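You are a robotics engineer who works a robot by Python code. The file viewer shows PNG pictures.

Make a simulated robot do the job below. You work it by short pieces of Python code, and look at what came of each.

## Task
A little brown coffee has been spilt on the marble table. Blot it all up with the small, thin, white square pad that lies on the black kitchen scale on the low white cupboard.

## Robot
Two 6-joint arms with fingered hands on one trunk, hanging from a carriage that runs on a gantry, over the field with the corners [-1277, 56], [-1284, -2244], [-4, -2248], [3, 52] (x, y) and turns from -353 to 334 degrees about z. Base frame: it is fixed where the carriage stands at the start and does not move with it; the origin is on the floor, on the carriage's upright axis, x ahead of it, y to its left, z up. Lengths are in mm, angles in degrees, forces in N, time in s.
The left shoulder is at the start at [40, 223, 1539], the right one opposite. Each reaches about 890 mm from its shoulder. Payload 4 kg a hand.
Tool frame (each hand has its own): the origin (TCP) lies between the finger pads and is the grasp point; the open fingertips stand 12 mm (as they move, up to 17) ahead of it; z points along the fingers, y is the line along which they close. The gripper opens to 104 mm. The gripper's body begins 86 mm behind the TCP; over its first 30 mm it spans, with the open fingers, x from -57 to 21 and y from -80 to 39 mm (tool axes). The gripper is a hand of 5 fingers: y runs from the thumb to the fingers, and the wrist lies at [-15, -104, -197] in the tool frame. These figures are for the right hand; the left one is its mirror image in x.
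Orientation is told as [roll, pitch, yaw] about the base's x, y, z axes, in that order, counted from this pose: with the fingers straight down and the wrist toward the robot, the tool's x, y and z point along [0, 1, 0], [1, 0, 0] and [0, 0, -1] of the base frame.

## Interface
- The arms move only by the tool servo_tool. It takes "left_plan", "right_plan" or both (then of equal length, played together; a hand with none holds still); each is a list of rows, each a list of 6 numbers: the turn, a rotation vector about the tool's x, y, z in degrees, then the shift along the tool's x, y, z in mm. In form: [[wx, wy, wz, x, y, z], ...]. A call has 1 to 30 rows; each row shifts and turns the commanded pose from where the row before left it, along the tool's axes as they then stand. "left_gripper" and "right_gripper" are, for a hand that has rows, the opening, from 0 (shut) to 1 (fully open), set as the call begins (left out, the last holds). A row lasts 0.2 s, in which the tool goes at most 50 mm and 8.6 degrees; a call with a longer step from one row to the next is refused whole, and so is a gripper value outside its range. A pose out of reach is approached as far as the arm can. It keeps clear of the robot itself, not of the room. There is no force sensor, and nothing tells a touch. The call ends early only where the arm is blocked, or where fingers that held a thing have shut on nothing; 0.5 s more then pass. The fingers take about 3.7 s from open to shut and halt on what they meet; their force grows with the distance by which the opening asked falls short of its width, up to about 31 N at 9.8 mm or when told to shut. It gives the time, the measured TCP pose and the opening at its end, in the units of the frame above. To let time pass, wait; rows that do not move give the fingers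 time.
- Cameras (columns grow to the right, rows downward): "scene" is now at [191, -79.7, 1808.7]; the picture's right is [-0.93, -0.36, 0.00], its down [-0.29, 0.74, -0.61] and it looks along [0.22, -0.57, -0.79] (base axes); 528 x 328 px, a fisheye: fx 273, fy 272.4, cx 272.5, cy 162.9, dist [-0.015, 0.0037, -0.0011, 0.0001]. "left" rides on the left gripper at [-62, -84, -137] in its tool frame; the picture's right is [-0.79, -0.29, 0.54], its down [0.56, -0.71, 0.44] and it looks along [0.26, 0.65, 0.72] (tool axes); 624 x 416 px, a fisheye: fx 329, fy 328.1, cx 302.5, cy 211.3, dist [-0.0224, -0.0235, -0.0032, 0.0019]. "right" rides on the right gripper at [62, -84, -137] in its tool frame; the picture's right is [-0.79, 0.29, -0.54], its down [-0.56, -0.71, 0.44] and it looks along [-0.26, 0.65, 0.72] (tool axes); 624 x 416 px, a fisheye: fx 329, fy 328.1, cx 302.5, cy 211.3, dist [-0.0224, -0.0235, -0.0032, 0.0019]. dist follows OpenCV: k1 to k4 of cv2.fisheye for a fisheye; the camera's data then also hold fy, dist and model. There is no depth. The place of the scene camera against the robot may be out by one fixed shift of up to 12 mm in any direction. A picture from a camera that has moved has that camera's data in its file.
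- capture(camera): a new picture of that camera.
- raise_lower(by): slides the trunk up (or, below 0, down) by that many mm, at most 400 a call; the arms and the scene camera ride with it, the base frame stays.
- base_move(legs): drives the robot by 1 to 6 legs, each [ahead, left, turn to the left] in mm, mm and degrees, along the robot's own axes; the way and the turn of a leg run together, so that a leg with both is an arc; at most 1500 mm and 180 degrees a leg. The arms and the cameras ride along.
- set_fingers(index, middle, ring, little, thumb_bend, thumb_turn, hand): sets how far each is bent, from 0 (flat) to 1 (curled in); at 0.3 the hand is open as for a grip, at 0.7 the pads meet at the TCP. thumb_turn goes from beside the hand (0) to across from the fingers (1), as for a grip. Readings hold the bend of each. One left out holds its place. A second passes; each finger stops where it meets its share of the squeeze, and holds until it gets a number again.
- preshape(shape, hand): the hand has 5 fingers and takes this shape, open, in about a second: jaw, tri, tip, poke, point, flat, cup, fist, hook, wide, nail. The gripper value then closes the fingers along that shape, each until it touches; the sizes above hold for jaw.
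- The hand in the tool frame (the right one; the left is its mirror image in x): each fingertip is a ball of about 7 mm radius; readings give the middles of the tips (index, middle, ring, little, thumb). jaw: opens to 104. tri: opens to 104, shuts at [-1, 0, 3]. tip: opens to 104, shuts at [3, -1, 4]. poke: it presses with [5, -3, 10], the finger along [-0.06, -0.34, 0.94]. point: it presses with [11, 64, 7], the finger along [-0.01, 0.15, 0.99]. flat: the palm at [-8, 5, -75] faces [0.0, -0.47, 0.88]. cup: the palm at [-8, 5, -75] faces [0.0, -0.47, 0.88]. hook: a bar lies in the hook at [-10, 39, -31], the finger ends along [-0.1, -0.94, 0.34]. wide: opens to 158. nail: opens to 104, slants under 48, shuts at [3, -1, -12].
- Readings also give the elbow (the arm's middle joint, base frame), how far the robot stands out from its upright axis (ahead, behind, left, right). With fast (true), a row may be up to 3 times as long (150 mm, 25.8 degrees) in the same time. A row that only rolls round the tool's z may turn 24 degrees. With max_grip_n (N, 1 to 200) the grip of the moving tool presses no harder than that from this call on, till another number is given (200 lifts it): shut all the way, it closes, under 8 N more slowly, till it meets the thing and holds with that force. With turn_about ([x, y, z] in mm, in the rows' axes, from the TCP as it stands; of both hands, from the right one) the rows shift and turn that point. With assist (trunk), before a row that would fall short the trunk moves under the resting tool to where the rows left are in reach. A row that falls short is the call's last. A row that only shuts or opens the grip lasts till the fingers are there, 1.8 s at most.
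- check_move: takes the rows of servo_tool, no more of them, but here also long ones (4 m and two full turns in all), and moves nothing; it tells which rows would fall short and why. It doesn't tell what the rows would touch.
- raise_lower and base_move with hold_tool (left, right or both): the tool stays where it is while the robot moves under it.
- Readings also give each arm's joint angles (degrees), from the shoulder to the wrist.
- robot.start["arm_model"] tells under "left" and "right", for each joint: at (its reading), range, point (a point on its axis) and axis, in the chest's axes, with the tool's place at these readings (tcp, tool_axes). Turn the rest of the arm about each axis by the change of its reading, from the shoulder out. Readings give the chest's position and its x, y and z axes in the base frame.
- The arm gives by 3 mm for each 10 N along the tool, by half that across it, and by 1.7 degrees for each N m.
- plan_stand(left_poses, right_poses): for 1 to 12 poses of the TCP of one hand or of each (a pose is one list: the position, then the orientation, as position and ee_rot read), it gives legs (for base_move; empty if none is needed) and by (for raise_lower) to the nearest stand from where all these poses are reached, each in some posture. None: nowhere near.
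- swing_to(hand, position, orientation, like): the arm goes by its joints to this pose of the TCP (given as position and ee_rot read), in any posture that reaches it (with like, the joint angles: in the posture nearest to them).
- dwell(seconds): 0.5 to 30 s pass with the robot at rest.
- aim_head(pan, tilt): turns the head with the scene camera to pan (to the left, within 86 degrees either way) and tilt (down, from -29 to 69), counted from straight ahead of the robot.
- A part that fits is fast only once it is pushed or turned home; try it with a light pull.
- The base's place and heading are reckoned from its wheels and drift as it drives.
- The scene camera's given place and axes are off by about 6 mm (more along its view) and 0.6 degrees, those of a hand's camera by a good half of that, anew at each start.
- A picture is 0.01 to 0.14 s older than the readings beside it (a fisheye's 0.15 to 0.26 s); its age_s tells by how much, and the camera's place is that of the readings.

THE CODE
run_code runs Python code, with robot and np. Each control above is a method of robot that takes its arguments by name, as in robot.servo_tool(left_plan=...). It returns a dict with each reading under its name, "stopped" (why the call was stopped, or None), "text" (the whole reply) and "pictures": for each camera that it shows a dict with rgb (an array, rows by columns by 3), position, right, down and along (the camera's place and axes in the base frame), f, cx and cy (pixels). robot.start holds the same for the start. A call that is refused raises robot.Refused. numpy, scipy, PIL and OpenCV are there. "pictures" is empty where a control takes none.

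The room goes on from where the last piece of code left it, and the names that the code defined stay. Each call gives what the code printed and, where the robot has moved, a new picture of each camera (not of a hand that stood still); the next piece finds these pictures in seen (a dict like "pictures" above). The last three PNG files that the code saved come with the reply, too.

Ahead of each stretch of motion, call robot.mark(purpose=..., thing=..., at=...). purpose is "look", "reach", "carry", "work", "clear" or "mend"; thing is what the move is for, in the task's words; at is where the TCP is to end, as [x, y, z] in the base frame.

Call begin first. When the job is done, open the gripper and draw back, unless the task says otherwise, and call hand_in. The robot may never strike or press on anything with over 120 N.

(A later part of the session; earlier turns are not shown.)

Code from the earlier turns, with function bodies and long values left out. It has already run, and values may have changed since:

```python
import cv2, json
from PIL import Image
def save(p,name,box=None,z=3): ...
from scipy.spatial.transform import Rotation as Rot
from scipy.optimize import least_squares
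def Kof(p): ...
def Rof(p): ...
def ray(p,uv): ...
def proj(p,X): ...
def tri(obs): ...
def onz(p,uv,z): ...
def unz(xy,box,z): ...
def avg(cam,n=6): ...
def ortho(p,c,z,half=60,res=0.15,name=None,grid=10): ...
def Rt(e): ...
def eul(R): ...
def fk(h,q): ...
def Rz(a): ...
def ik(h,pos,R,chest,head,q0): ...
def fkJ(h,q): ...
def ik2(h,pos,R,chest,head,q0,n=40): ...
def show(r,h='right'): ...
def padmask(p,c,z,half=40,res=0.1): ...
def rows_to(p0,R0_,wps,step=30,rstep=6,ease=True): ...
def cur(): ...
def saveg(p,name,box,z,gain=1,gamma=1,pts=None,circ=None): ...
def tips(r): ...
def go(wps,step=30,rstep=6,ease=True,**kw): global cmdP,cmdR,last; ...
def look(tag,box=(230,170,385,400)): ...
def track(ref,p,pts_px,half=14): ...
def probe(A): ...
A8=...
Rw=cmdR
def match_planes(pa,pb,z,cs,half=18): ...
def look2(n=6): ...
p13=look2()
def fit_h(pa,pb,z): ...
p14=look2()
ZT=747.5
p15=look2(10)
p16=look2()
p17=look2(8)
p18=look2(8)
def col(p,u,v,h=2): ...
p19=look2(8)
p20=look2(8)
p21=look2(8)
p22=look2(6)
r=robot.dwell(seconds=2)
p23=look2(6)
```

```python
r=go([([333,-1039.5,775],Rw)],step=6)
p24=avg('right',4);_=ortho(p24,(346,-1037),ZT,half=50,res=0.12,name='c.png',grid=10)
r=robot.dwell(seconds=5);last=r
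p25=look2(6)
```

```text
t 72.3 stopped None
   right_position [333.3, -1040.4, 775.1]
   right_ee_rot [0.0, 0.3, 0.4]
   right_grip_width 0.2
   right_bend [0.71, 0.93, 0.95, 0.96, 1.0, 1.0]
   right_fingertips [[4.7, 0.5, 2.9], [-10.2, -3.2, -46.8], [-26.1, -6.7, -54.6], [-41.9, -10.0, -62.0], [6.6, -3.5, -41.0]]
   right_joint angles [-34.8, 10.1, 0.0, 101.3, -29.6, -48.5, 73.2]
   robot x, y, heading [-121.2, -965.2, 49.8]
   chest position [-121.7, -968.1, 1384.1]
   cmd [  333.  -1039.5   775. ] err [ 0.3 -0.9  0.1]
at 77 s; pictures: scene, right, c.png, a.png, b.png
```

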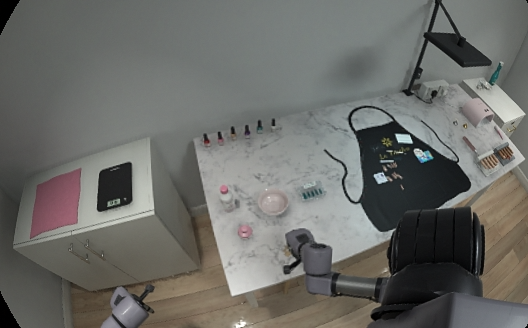

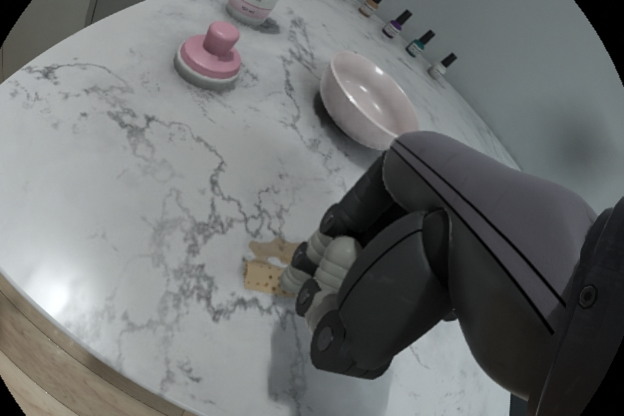

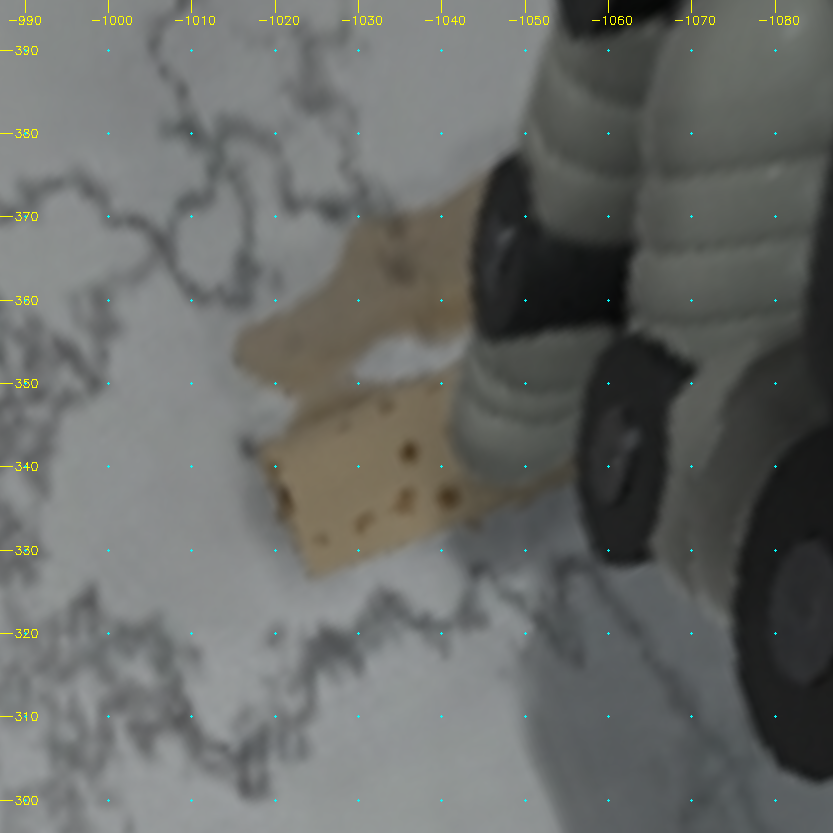

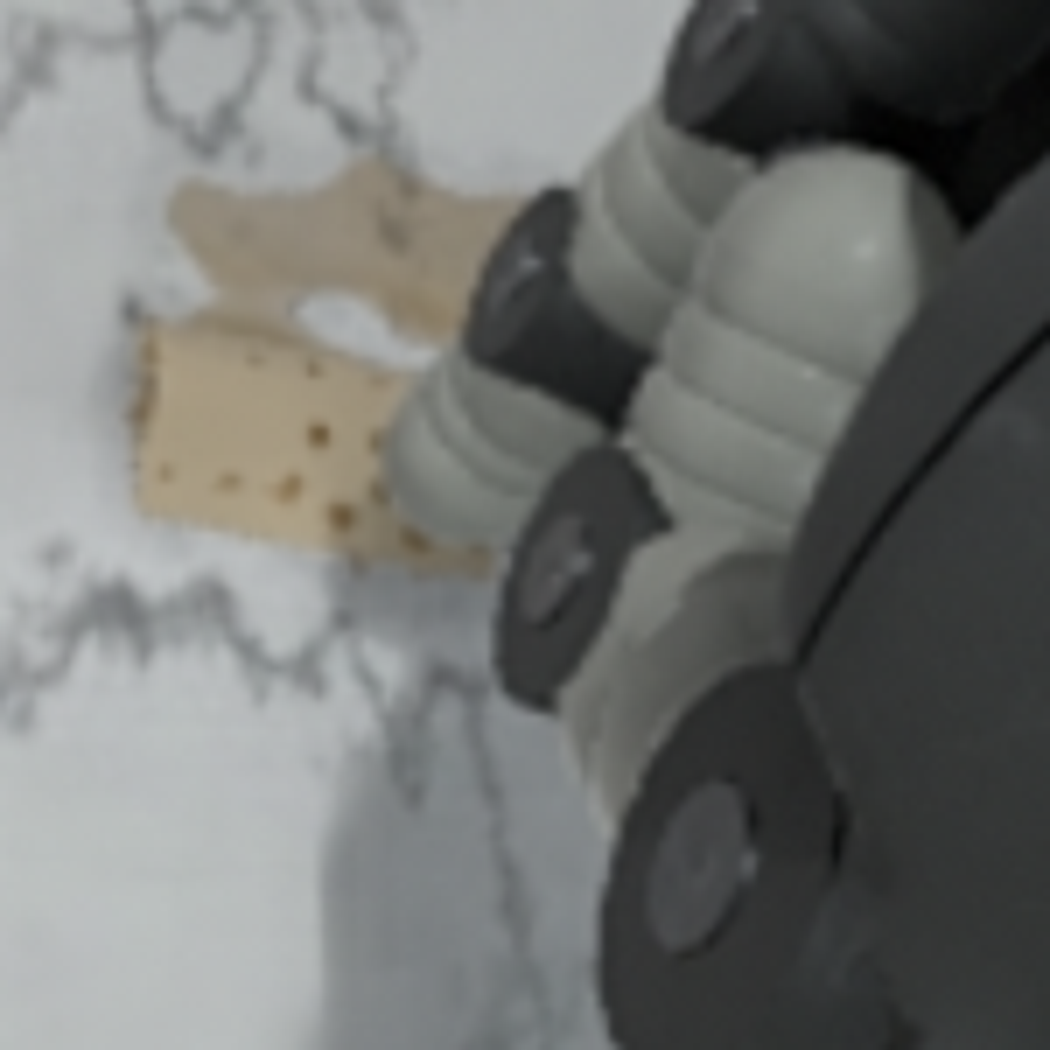

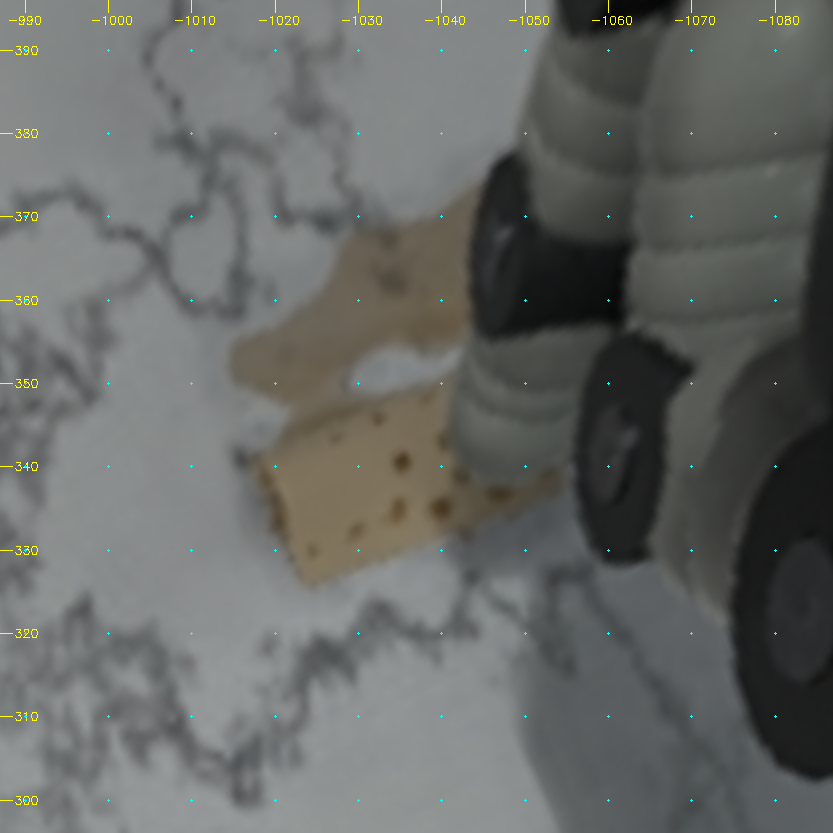

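```python
def tint(p,c=(348,-1037),half=40,res=0.2):
    im,X,Y=ortho(p,c,ZT,half,res,None,0);im=cv2.GaussianBlur(im.astype(np.float32),(0,0),1.5)+1
    t=np.log(im[...,0]/im[...,2]); t-=np.median(t[:,:30]); return t,X,Y
def tmaps(ps,name,vmax=1.0,cols=3):
    ts=[]
    for nm,p in ps:
        t,_,_=tint(p); im=cv2.applyColorMap(np.clip(np.sqrt(np.clip(t,0,None)/vmax)*255,0,255).astype(np.uint8),cv2.COLORMAP_TURBO)[...,::-1].copy()
        cv2.putText(im,nm,(5,20),0,0.6,(255,255,255),2);ts.append(im)
    while len(ts)%cols: ts.append(ts[0]*0)
    Image.fromarray(np.vstack([np.hstack(ts[i:i+cols]) for i in range(0,len(ts),cols)])).save(name)
PS=[('8',A8['right']),('16',p16),('17',p17),('18',p18),('19',p19),('21',p21),('22',p22),('23',p23),('25',p25)]
tmaps(PS,'a.png',1.6)
def tv(p,x,y):
    t,X,Y=tint(p);m=np.hypot(X-x,Y-y)<2;return round(float(t[m].mean()),3)
for nm,p in PS: print(nm,[tv(p,*c) for c in [(353,-1021),(363,-1033),(334,-1024),(335,-1036),(345,-1032),(357,-1037)]])
```

```text
8 [0.709, 0.855, 0.413, 1.233, 1.425, 1.299]
16 [0.557, 0.683, 0.634, 0.654, 0.178, 0.155]
17 [0.486, 0.55, 0.512, 0.534, 0.282, 0.326]
18 [0.341, 0.332, 0.295, 0.434, 0.028, 0.328]
19 [0.338, 0.332, 0.277, 0.427, 0.011, 0.329]
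21 [0.379, 0.101, 0.261, 0.399, 0.026, 0.113]
22 [0.161, 0.002, 0.282, 0.188, 0.361, 0.056]
23 [0.254, 0.294, 0.346, 0.241, 0.324, 0.281]
25 [0.247, 0.267, 0.341, 0.405, 0.336, 0.344]
at 77 s; pictures: a.png
```

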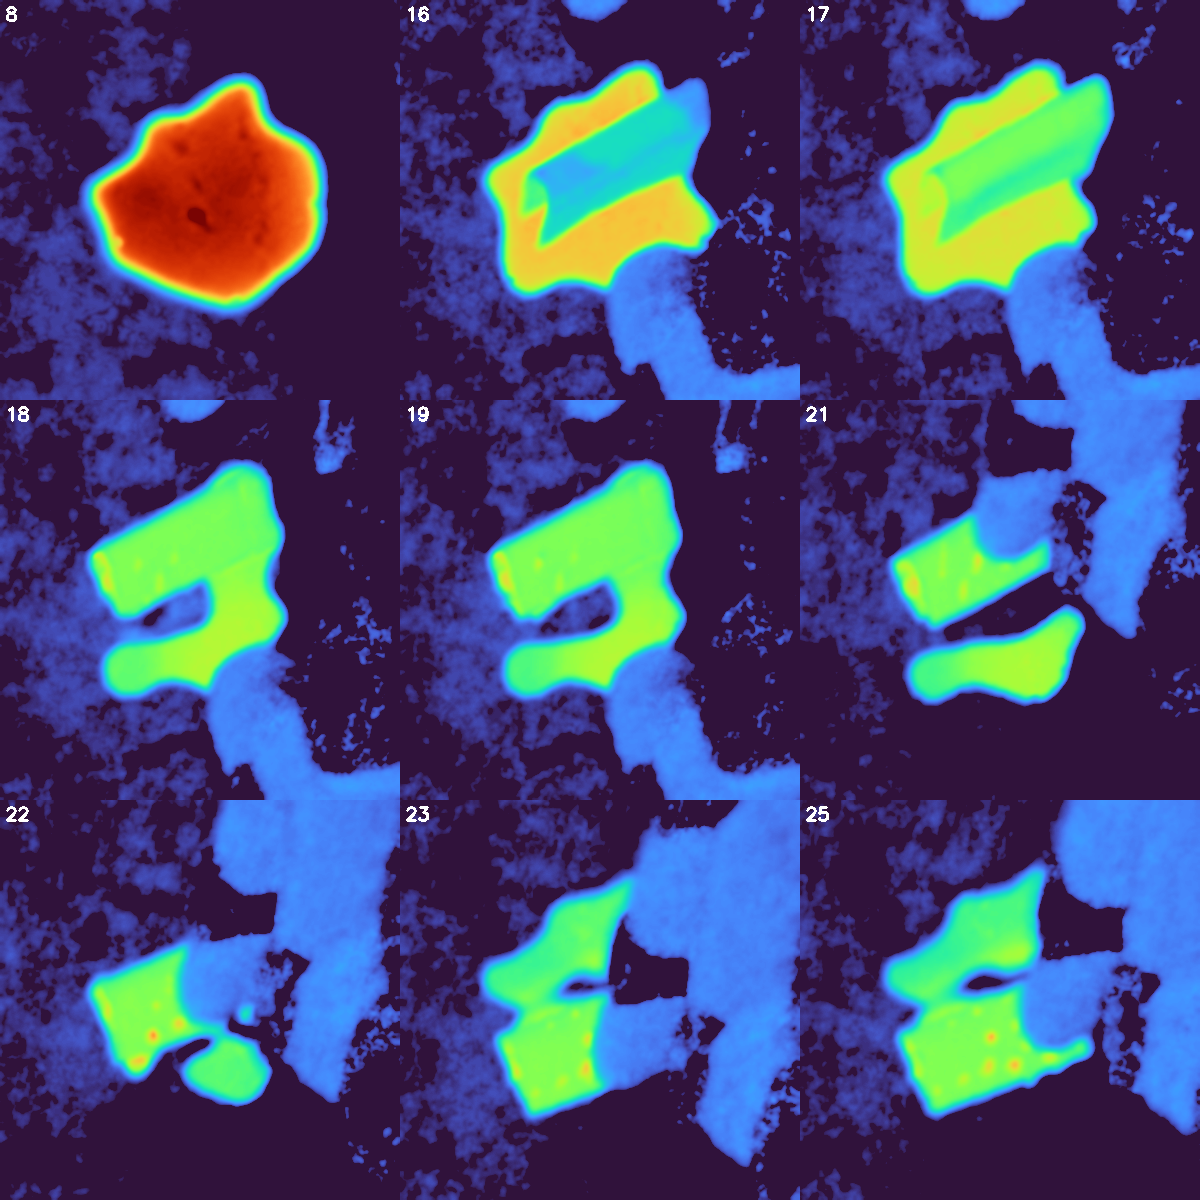

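```python
robot.mark(purpose='work',thing='blot the rest of the coffee with the pad',at=[356,-1032,762])
r=go([([335,-1035,766],Rw),([335,-1035,762.1],Rw)],step=4)
r=go([([348,-1033,762.1],Rw)],step=1.2,ease=False)
p26=look2(6)
tmaps([('25',p25),('26',p26)],'c.png',1.6,2)
```

```text
t 78.8 stopped None
   right_position [335.2, -1035.8, 762.9]
   right_ee_rot [0.0, 0.3, 0.4]
   right_grip_width 0.2
   right_bend [0.71, 0.93, 0.95, 0.96, 1.0, 1.0]
   right_fingertips [[4.7, 0.5, 2.9], [-10.2, -3.2, -46.8], [-26.1, -6.7, -54.6], [-41.9, -10.0, -62.0], [6.6, -3.5, -41.0]]
   right_joint angles [-33.2, 9.2, 0.0, 98.0, -30.9, -46.9, 73.8]
   robot x, y, heading [-121.2, -965.2, 49.8]
   chest position [-121.7, -968.1, 1384.0]
   cmd [  335.  -1035.    762.1] err [ 0.2 -0.8  0.8]
t 81.4 stopped None
   right_position [347.5, -1033.2, 761.4]
   right_ee_rot [0.0, 0.3, 0.4]
   right_grip_width 0.2
   right_bend [0.71, 0.93, 0.95, 0.96, 1.0, 1.0]
   right_fingertips [[4.7, 0.5, 2.9], [-10.2, -3.2, -46.8], [-26.1, -6.7, -54.6], [-41.9, -10.0, -62.0], [6.6, -3.5, -41.0]]
   right_joint angles [-31.6, 10.6, 0.0, 97.2, -29.2, -47.4, 73.3]
   robot x, y, heading [-121.2, -965.2, 49.8]
   chest position [-121.6, -968.2, 1384.0]
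   cmd [  348.  -1033.    762.1] err [-0.5 -0.2 -0.7]
at 81 s; pictures: scene, right, a.png, b.png, c.png
```

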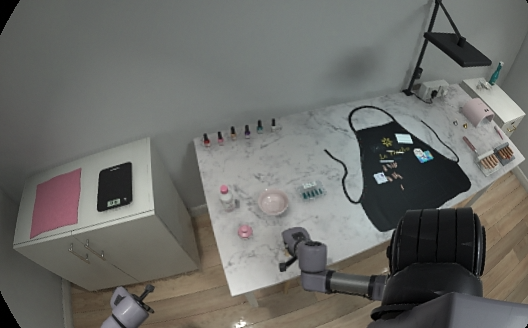

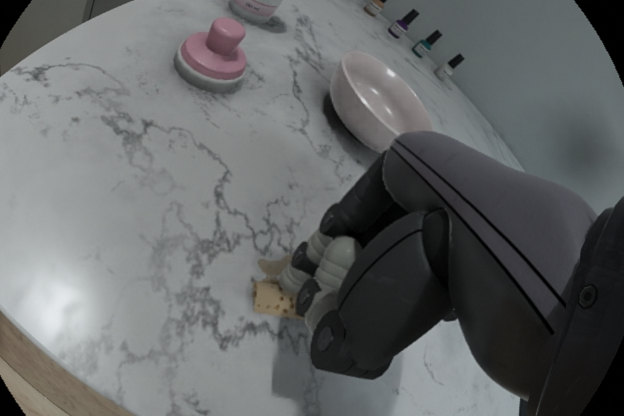

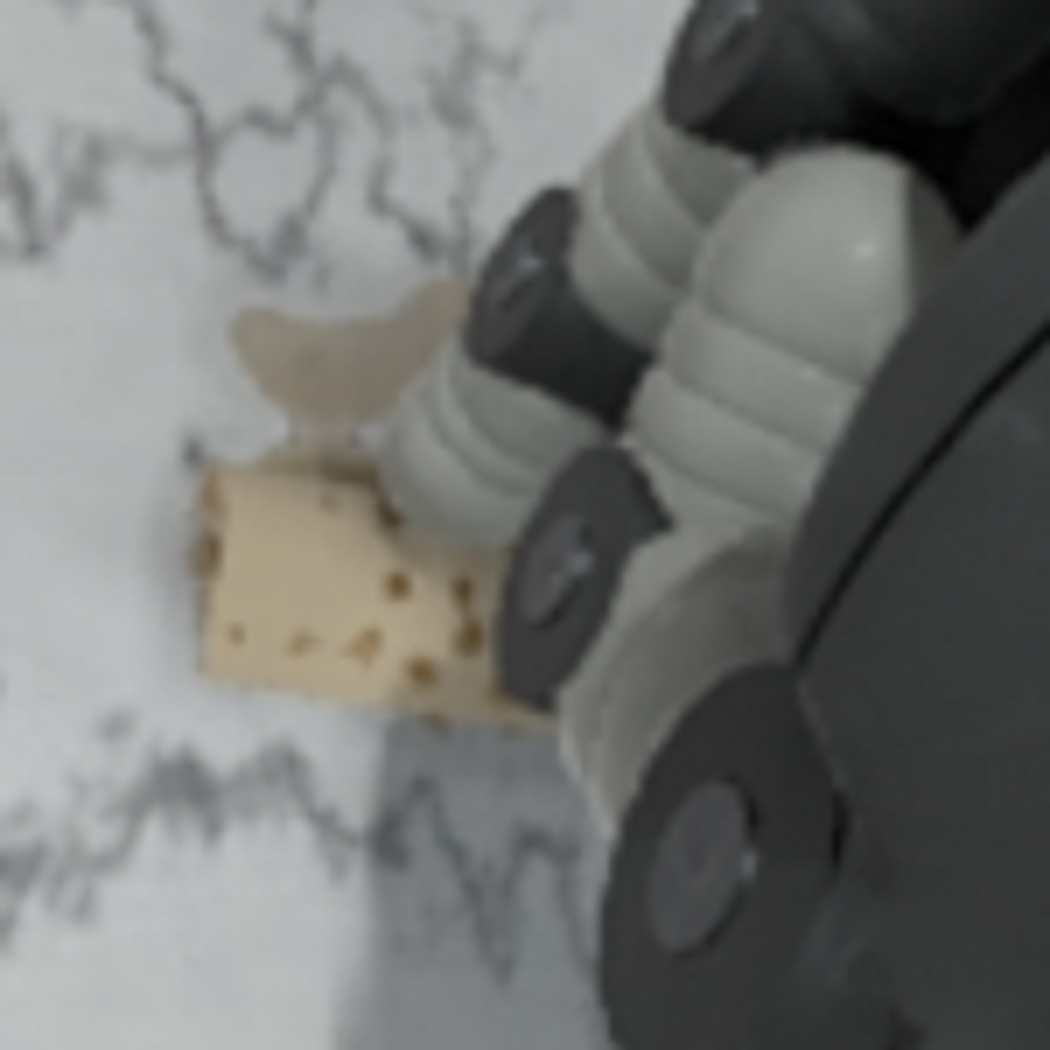

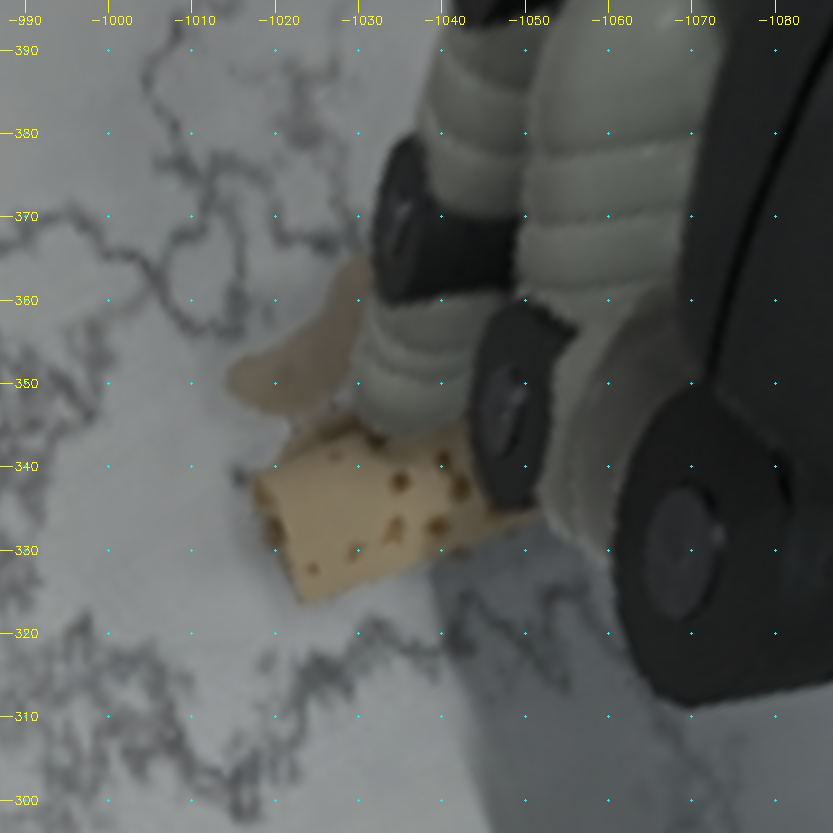

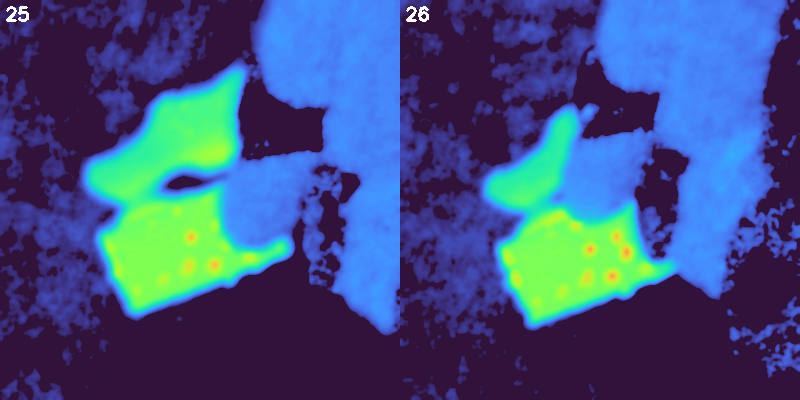

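```python
robot.mark(purpose='mend',thing='set the fingertip on the pad again',at=[334,-1036,761])
r=go([([346,-1033.5,767],Rw),([335,-1036,767],Rw),([333.5,-1036,760],Rw)],step=4)
robot.mark(purpose='work',thing='blot the rest of the coffee with the pad',at=[357,-1032,761])
r=go([([343,-1034.5,760],Rw)],step=1.5,ease=False)
p27=look2(6)
tmaps([('26',p26),('27',p27)],'c.png',1.6,2)
```

```text
t 83.2 stopped None
   right_position [333.1, -1037.8, 762.1]
   right_ee_rot [0.0, 0.2, 0.4]
   right_grip_width 0.2
   right_bend [0.71, 0.93, 0.95, 0.96, 1.0, 1.0]
   right_fingertips [[4.7, 0.5, 2.9], [-10.2, -3.2, -46.8], [-26.1, -6.7, -54.6], [-41.9, -10.0, -62.0], [6.6, -3.5, -41.0]]
   right_joint angles [-33.2, 9.1, 0.0, 97.8, -31.2, -46.6, 74.0]
   robot x, y, heading [-121.2, -965.2, 49.8]
   chest position [-121.7, -968.2, 1384.1]
   cmd [  333.5 -1036.    760. ] err [-0.4 -1.8  2.1]
t 85.0 stopped None
   right_position [343.7, -1035.9, 760.3]
   right_ee_rot [0.0, 0.3, 0.4]
   right_grip_width 0.2
   right_bend [0.71, 0.93, 0.95, 0.96, 1.0, 1.0]
   right_fingertips [[4.7, 0.5, 2.9], [-10.2, -3.2, -46.8], [-26.1, -6.7, -54.6], [-41.9, -10.0, -62.0], [6.6, -3.5, -41.0]]
   right_joint angles [-32.1, 10.3, 0.0, 97.2, -29.7, -47.0, 73.6]
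   robot x, y, heading [-121.2, -965.2, 49.8]
   chest position [-121.7, -968.1, 1384.0]
   cmd [  343.  -1034.5   760. ] err [ 0.7 -1.4  0.3]
at 85 s; pictures: scene, right, a.png, b.png, c.png
```

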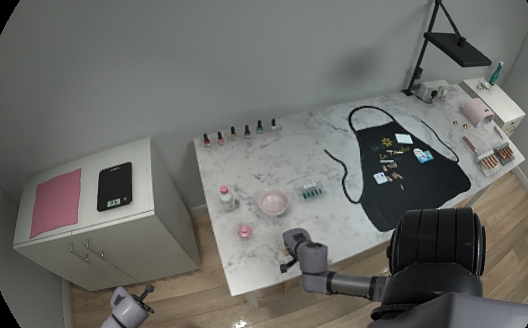

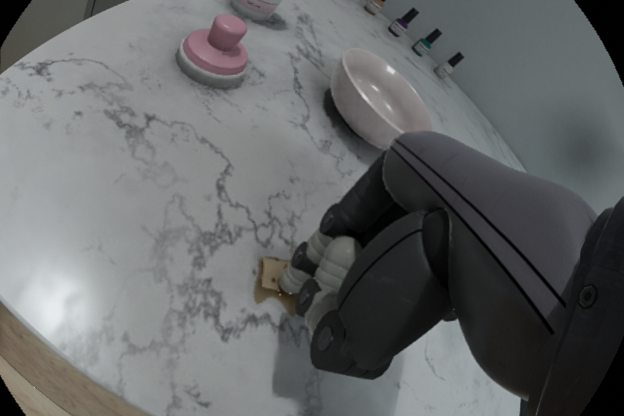

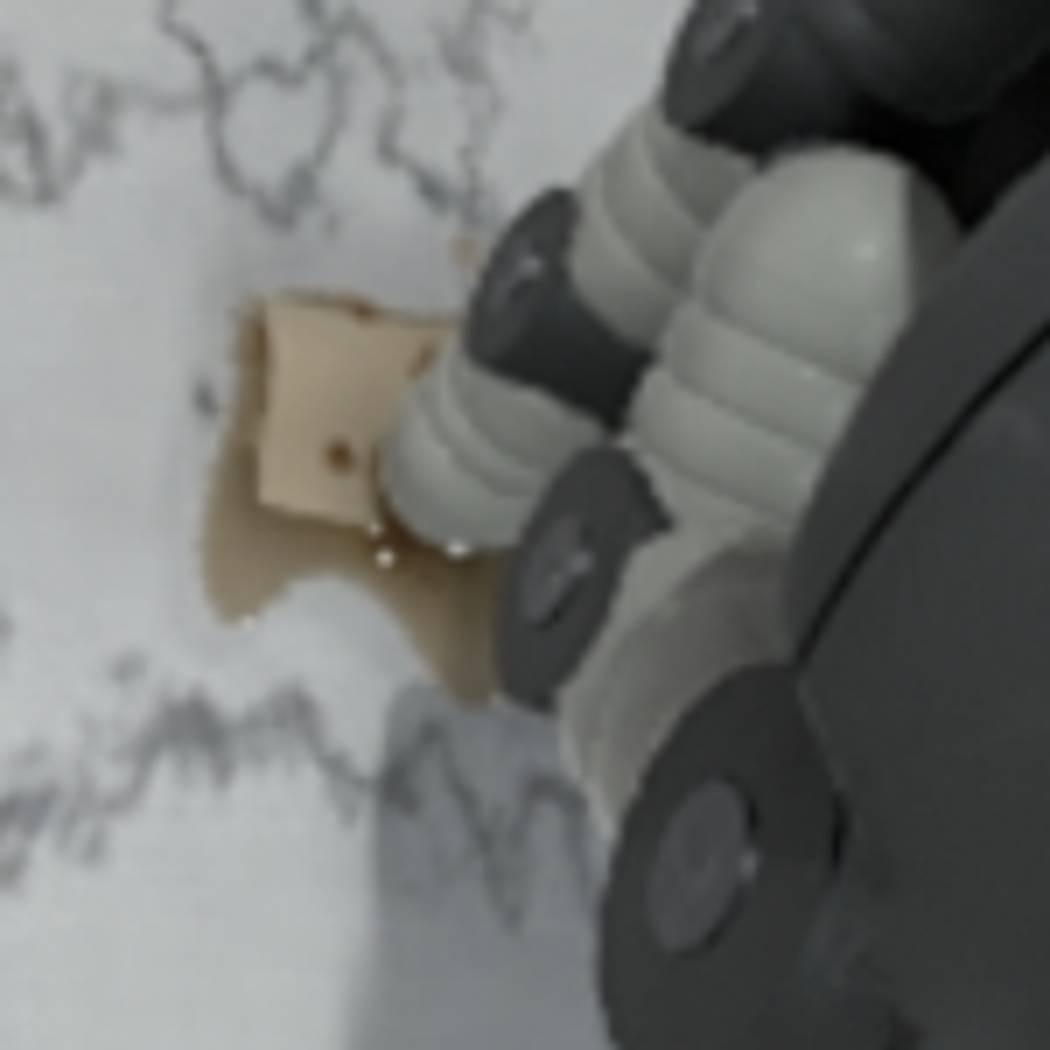

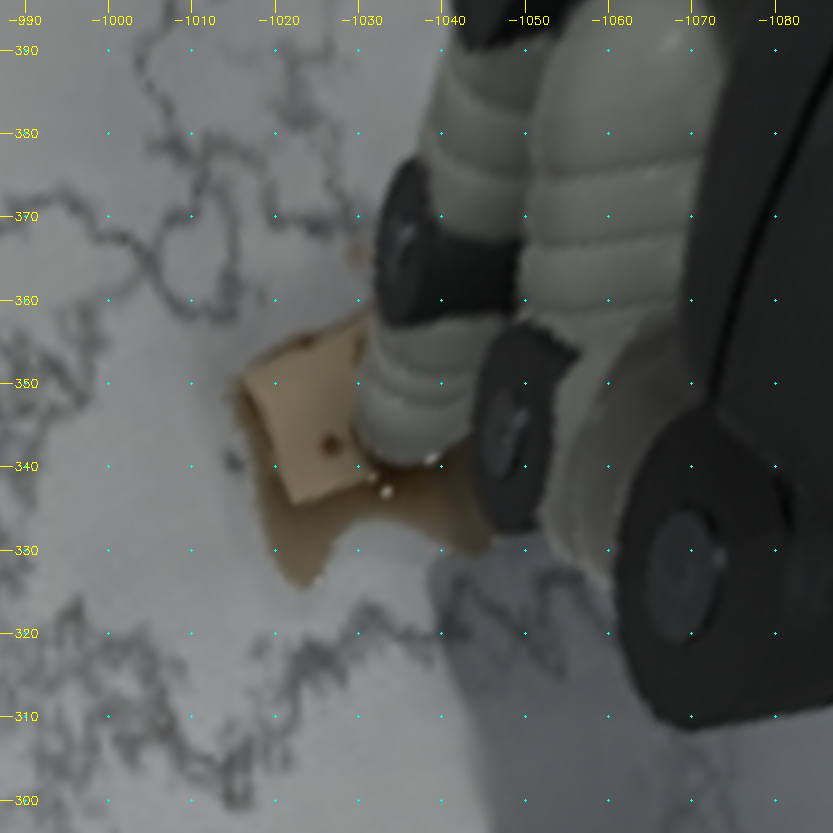

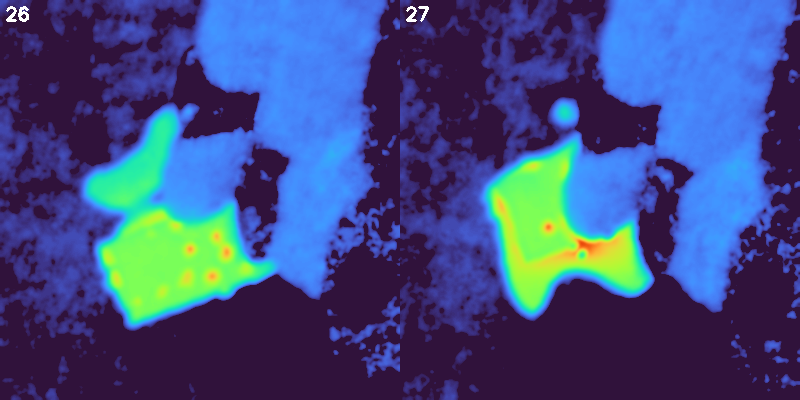

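```python
robot.mark(purpose='mend',thing='let the pad soak up the coffee pressed out of it',at=[343,-1034,785])
r=go([([343,-1034.5,785],Rw)],step=10)
p28=avg('right',4)
r=robot.dwell(seconds=4);last=r
p29=avg('right',4)
r=robot.dwell(seconds=6);last=r
p30=look2(6)
tmaps([('27',p27),('28',p28),('29',p29),('30',p30)],'c.png',1.6,2)
```

```text
t 86.4 stopped None
   right_position [342.9, -1035.0, 786.1]
   right_ee_rot [0.0, 0.3, 0.4]
   right_grip_width 0.2
   right_bend [0.71, 0.93, 0.95, 0.96, 1.0, 1.0]
   right_fingertips [[4.7, 0.5, 2.9], [-10.2, -3.2, -46.8], [-26.1, -6.7, -54.6], [-41.9, -10.0, -62.0], [6.6, -3.5, -41.0]]
   right_joint angles [-33.9, 10.9, 0.0, 103.1, -27.7, -50.9, 71.5]
   robot x, y, heading [-121.2, -965.2, 49.8]
   chest position [-121.7, -968.1, 1384.0]
   cmd [  343.  -1034.5   785. ] err [-0.1 -0.5  1.1]
at 96 s; pictures: scene, right, a.png, b.png, c.png
```

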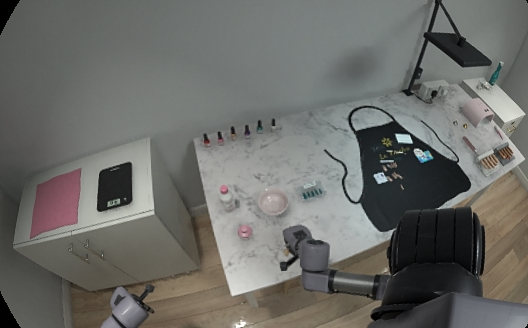

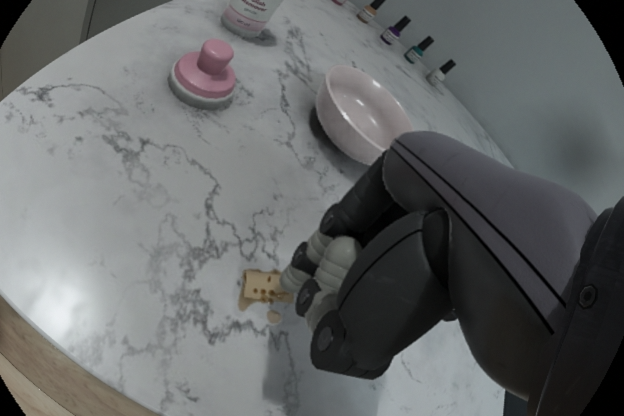

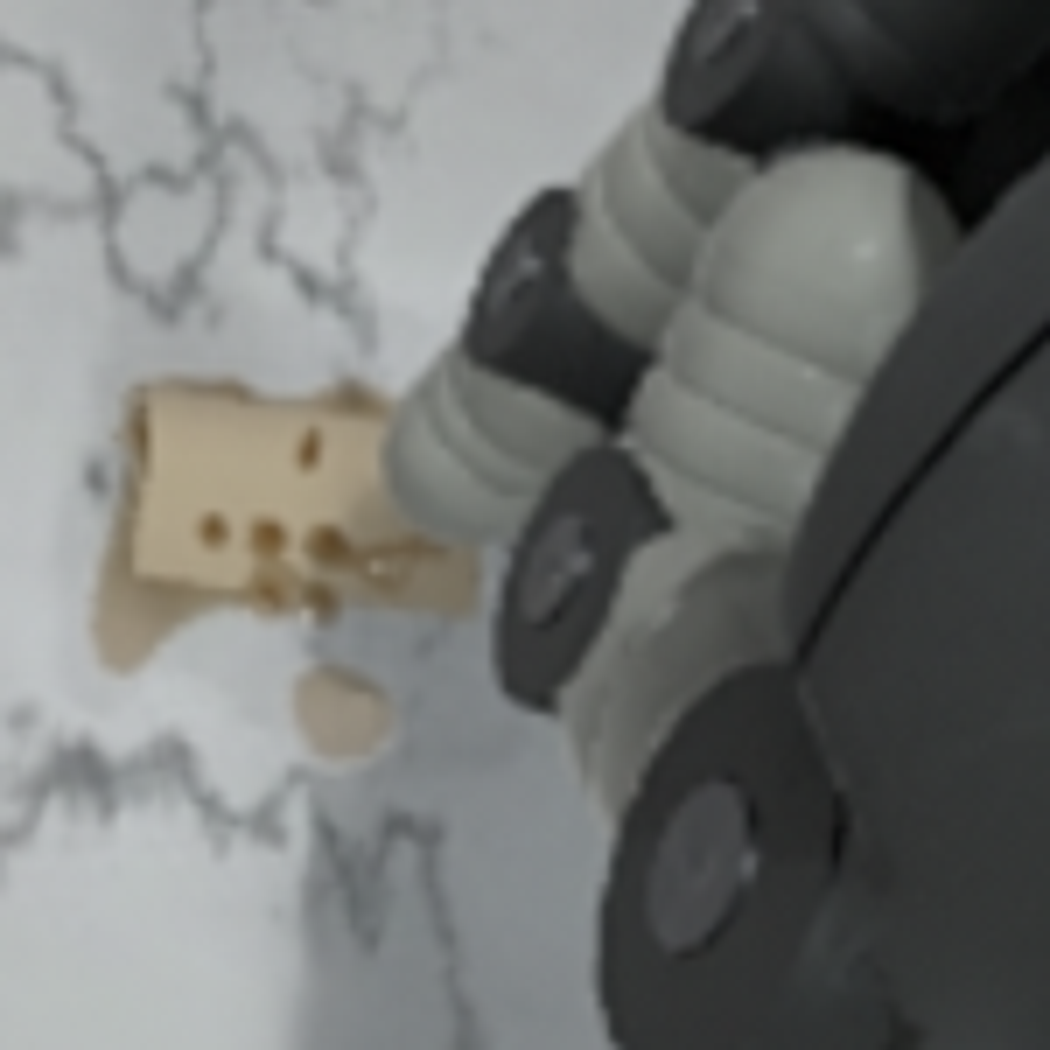

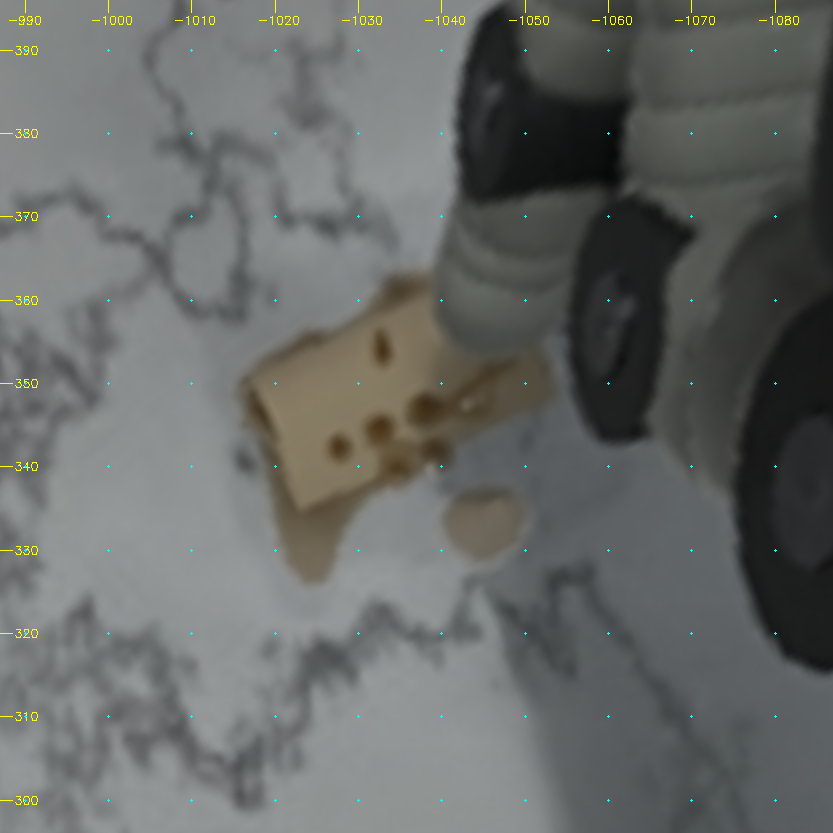

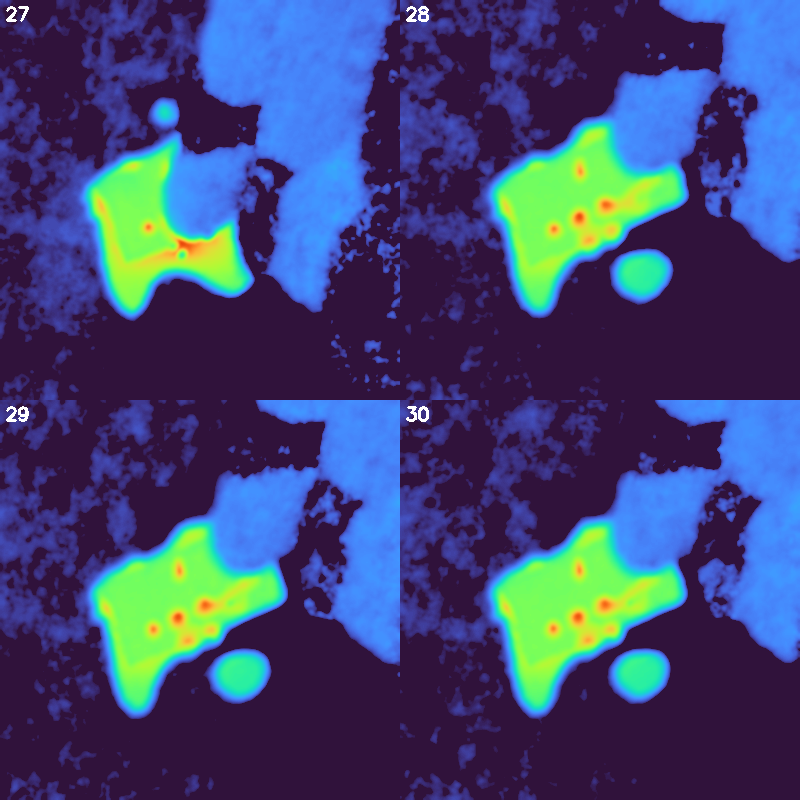

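```python
ref=p30;rr=last
CS3=[(x,y) for x in range(285,440,15) for y in range(-1003,-800,15)]+[(x,y) for x in (295,307) for y in (-1030,-1018)]+[(385,-1018),(400,-1018),(415,-1018)]
Rc_ref=Rof(ref)
tcp_in_cam=Rc_ref.T@(np.array(rr['right_position'])-ref['position'])
def relpose(p,verbose=False):
    M=match_planes(ref,p,ZT,CS3,11);M=M[M[:,8]>.88]
    X=np.c_[M[:,:2],np.full(len(M),ZT)];ub=M[:,11:13]
    def mk(x):
        q=dict(p);R=Rot.from_rotvec(x[:3]).as_matrix()@Rof(p);q['position']=p['position']+x[3:];q['right'],q['down'],q['along']=R.T;return q
    s=least_squares(lambda x:(proj(mk(x),X)-ub).ravel(),np.zeros(6),loss='cauchy',f_scale=.15,x_scale=[.01]*3+[1]*3)
    q=mk(s.x);q['tcp']=q['position']+Rof(q)@tcp_in_cam
    if verbose: print('   n',len(M),'res',round(float(np.median(abs(s.fun))),3),'tcp',q['tcp'])
    return q
Q={}
for nm,p,c in [('13',p13,751.5),('14',p14,748),('15',p15,748),('19',p19,752.2),('21',p21,763.5),('22',p22,761.7),('23',p23,761),('25',p25,775),('26',p26,762.1),('27',p27,760),('28',p28,785),('29',p29,785),('30',p30,785)]:
    print(nm,c,end='');Q[nm]=relpose(p,True)
for nm in ('27','28','29','30'): print(nm,[tv(Q[nm],*c) for c in [(331,-1024),(333,-1045),(350,-1026),(344,-1032.5)]])
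saveg(avg('right',16),'a.png',(230,260,305,330),14,1.15,0.8)
```

```text
13 751.5   n 101 res 0.079 tcp [  351.   -1036.47   752.56]
14 748   n 101 res 0.053 tcp [  352.95 -1037.38   748.25]
15 748   n 99 res 0.056 tcp [  353.02 -1037.36   748.29]
19 752.2   n 100 res 0.074 tcp [  352.89 -1037.36   752.02]
21 763.5   n 98 res 0.059 tcp [  358.37 -1036.21   764.92]
22 761.7   n 103 res 0.054 tcp [  346.71 -1037.1    762.51]
23 761   n 101 res 0.049 tcp [  332.75 -1040.48   762.65]
25 775   n 104 res 0.049 tcp [  333.2  -1040.94   775.24]
26 762.1   n 104 res 0.057 tcp [  347.85 -1034.42   762.67]
27 760   n 104 res 0.054 tcp [  343.93 -1035.85   761.42]
28 785   n 115 res 0.059 tcp [  343.27 -1035.02   785.59]
29 785   n 116 res 0.039 tcp [  343.02 -1035.02   786.1 ]
30 785   n 123 res 0.027 tcp [  343.01 -1035.     786.12]
27 [0.372, 0.307, 0.312, 0.19]
28 [0.314, 0.227, 0.316, 0.685]
29 [0.313, 0.223, 0.318, 0.677]
30 [0.318, 0.223, 0.319, 0.678]
at 96 s; pictures: a.png
```

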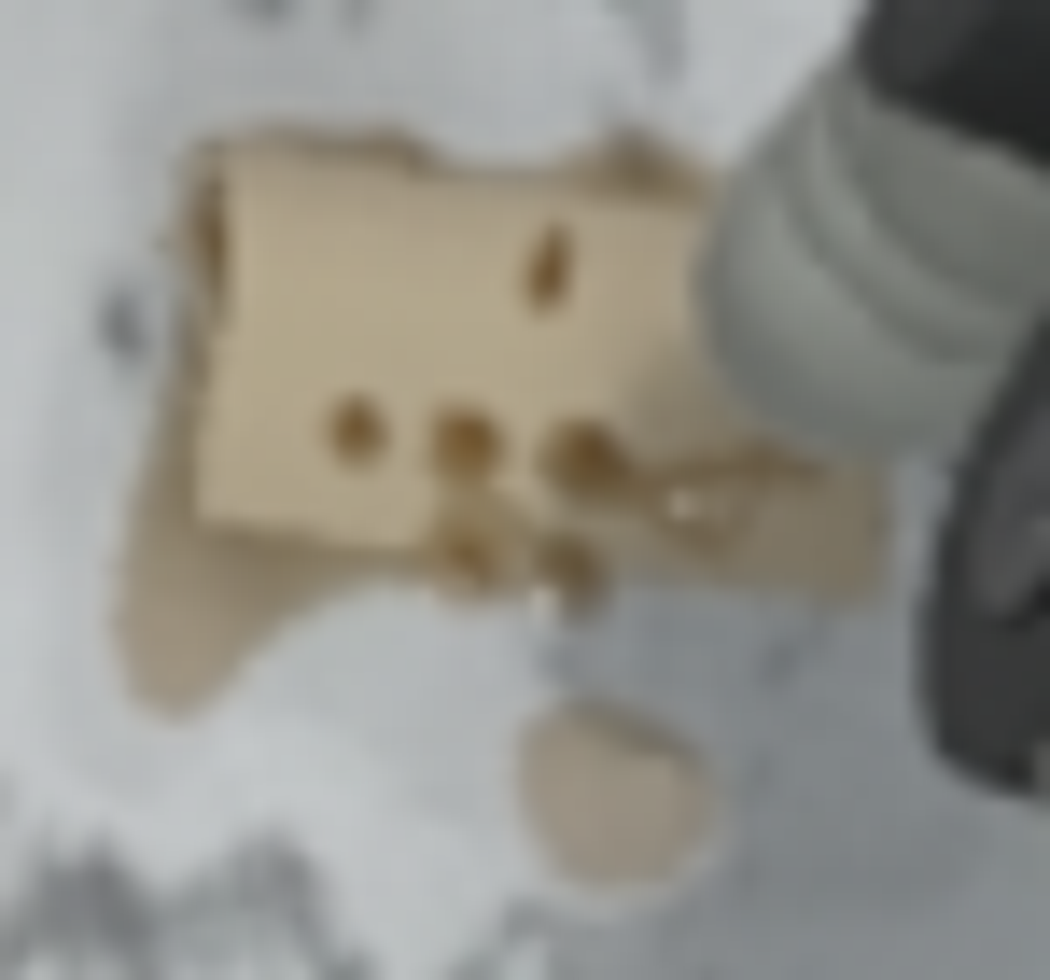

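```python
def look3(n=6,c=(343,-1037)):
    p=relpose(avg('right',n),True)
    ortho(p,c,ZT,half=50,res=0.12,name='b.png',grid=10)
    return p
robot.mark(purpose='work',thing='blot the last spots of coffee with the pad',at=[337,-1035,762])
r=go([([349,-1033,766],Rw),([348.5,-1033,761.7],Rw)],step=6)
r=go([([338,-1034.5,761.7],Rw)],step=1.6,ease=False)
p31=look3()
tmaps([('30',p30),('31',p31)],'c.png',1.6,2)
```

```text
t 98.2 stopped None
   right_position [349.0, -1034.6, 762.3]
   right_ee_rot [0.0, 0.3, 0.4]
   right_grip_width 0.2
   right_bend [0.71, 0.93, 0.95, 0.96, 1.0, 1.0]
   right_fingertips [[4.7, 0.5, 2.9], [-10.2, -3.2, -46.8], [-26.1, -6.7, -54.6], [-41.9, -10.0, -62.0], [6.6, -3.5, -41.0]]
   right_joint angles [-31.6, 10.7, 0.0, 97.1, -29.0, -47.4, 73.4]
   robot x, y, heading [-121.2, -965.2, 49.8]
   chest position [-121.7, -968.1, 1384.0]
   cmd [  348.5 -1033.    761.7] err [ 0.5 -1.6  0.6]
t 99.9 stopped None
   right_position [338.3, -1034.5, 763.3]
   right_ee_rot [0.0, 0.2, 0.4]
   right_grip_width 0.2
   right_bend [0.71, 0.93, 0.95, 0.96, 1.0, 1.0]
   right_fingertips [[4.7, 0.5, 2.9], [-10.2, -3.2, -46.8], [-26.1, -6.7, -54.6], [-41.9, -10.0, -62.0], [6.6, -3.5, -41.0]]
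   right_joint angles [-32.8, 9.6, 0.0, 98.0, -30.3, -47.2, 73.6]
   robot x, y, heading [-121.2, -965.2, 49.8]
   chest position [-121.7, -968.1, 1384.1]
   cmd [  338.  -1034.5   761.7] err [0.3 0.  1.6]
   n 104 res 0.059 tcp [  339.2  -1034.93   763.03]
at 100 s; pictures: scene, right, b.png, c.png
```

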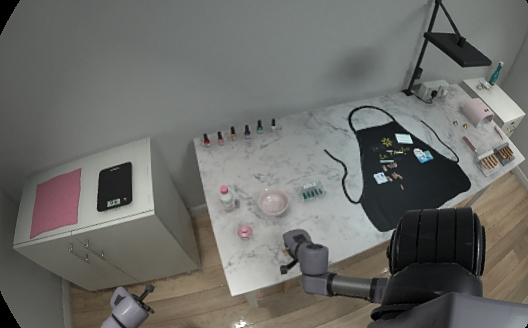

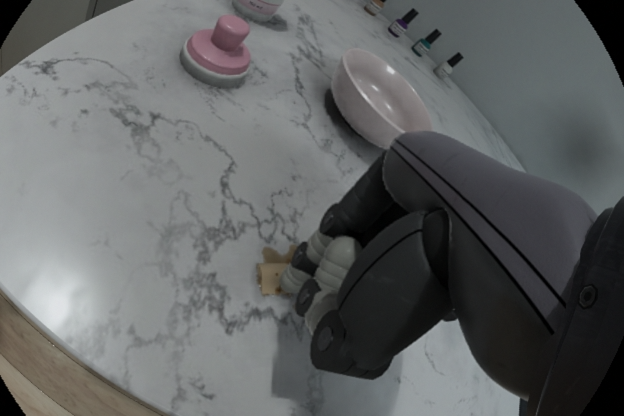

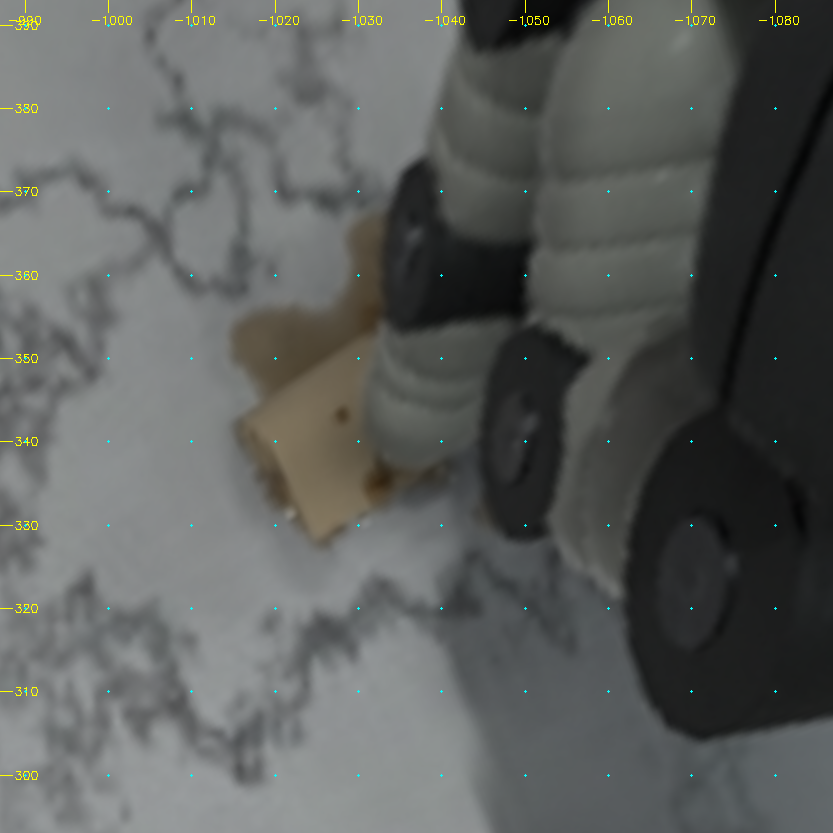

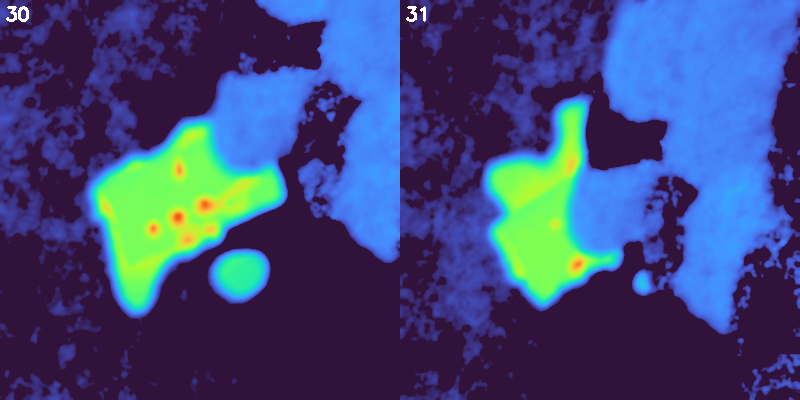

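```python
for nm,p in [('16',p16),('17',p17),('18',p18),('20',p20),('24',p24)]: Q[nm]=relpose(p)
Q['31']=p31
def samp(p,x,y,rad=2.2):
    im,X,Y=ortho(p,(x,y),ZT,rad,0.1,None,0)
    uv=proj(p,np.stack([X,Y,np.full_like(X,ZT)],-1)).astype(np.float32)
    a=cv2.remap(p['rgb'].astype(np.float32),uv[...,0],uv[...,1],cv2.INTER_LINEAR)
    return a.reshape(-1,3).mean(0)
for nm,c in [('16',(358,-1038)),('17',(358,-1038)),('18',(362,-1039)),('19',(362,-1039)),('21',(349,-1025)),('22',(345,-1023.5)),('23',(338,-1026)),('24',(339,-1027)),('25',(339,-1027)),('26',(338,-1027)),('27',(347,-1023)),('28',(349,-1026)),('29',(349,-1026)),('30',(349,-1026)),('31',(340,-1025))]:
    p=Q[nm];a=samp(p,*c);w=samp(p,335,-1003,5);print(nm,a/w,'tint %.3f'%np.log((a/w)[0]/(a/w)[2]))
ims=[]
for nm in ['19','21','22','23','25','26','27','30','31']:
    im,_,_=ortho(Q[nm],(349,-1037),ZT,32,0.15,None,0);im=np.clip(im*1.5,0,255).astype(np.uint8);cv2.putText(im,nm,(5,20),0,0.6,(255,0,0),2);ims.append(im)
Image.fromarray(np.vstack([np.hstack(ims[i:i+3]) for i in (0,3,6)])).save('a.png')
```

```text
16 [0.98 0.95 0.84] tint 0.160
17 [0.95 0.85 0.69] tint 0.324
18 [0.91 0.81 0.66] tint 0.330
19 [0.91 0.81 0.65] tint 0.332
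21 [0.85 0.76 0.61] tint 0.334
22 [0.83 0.74 0.59] tint 0.346
23 [0.88 0.78 0.62] tint 0.341
24 [0.91 0.81 0.65] tint 0.337
25 [0.91 0.81 0.65] tint 0.335
26 [0.94 0.83 0.67] tint 0.332
27 [0.85 0.75 0.61] tint 0.329
28 [0.92 0.82 0.66] tint 0.323
29 [0.92 0.82 0.66] tint 0.324
30 [0.92 0.82 0.66] tint 0.325
31 [0.83 0.73 0.59] tint 0.340
at 100 s; pictures: a.png
```

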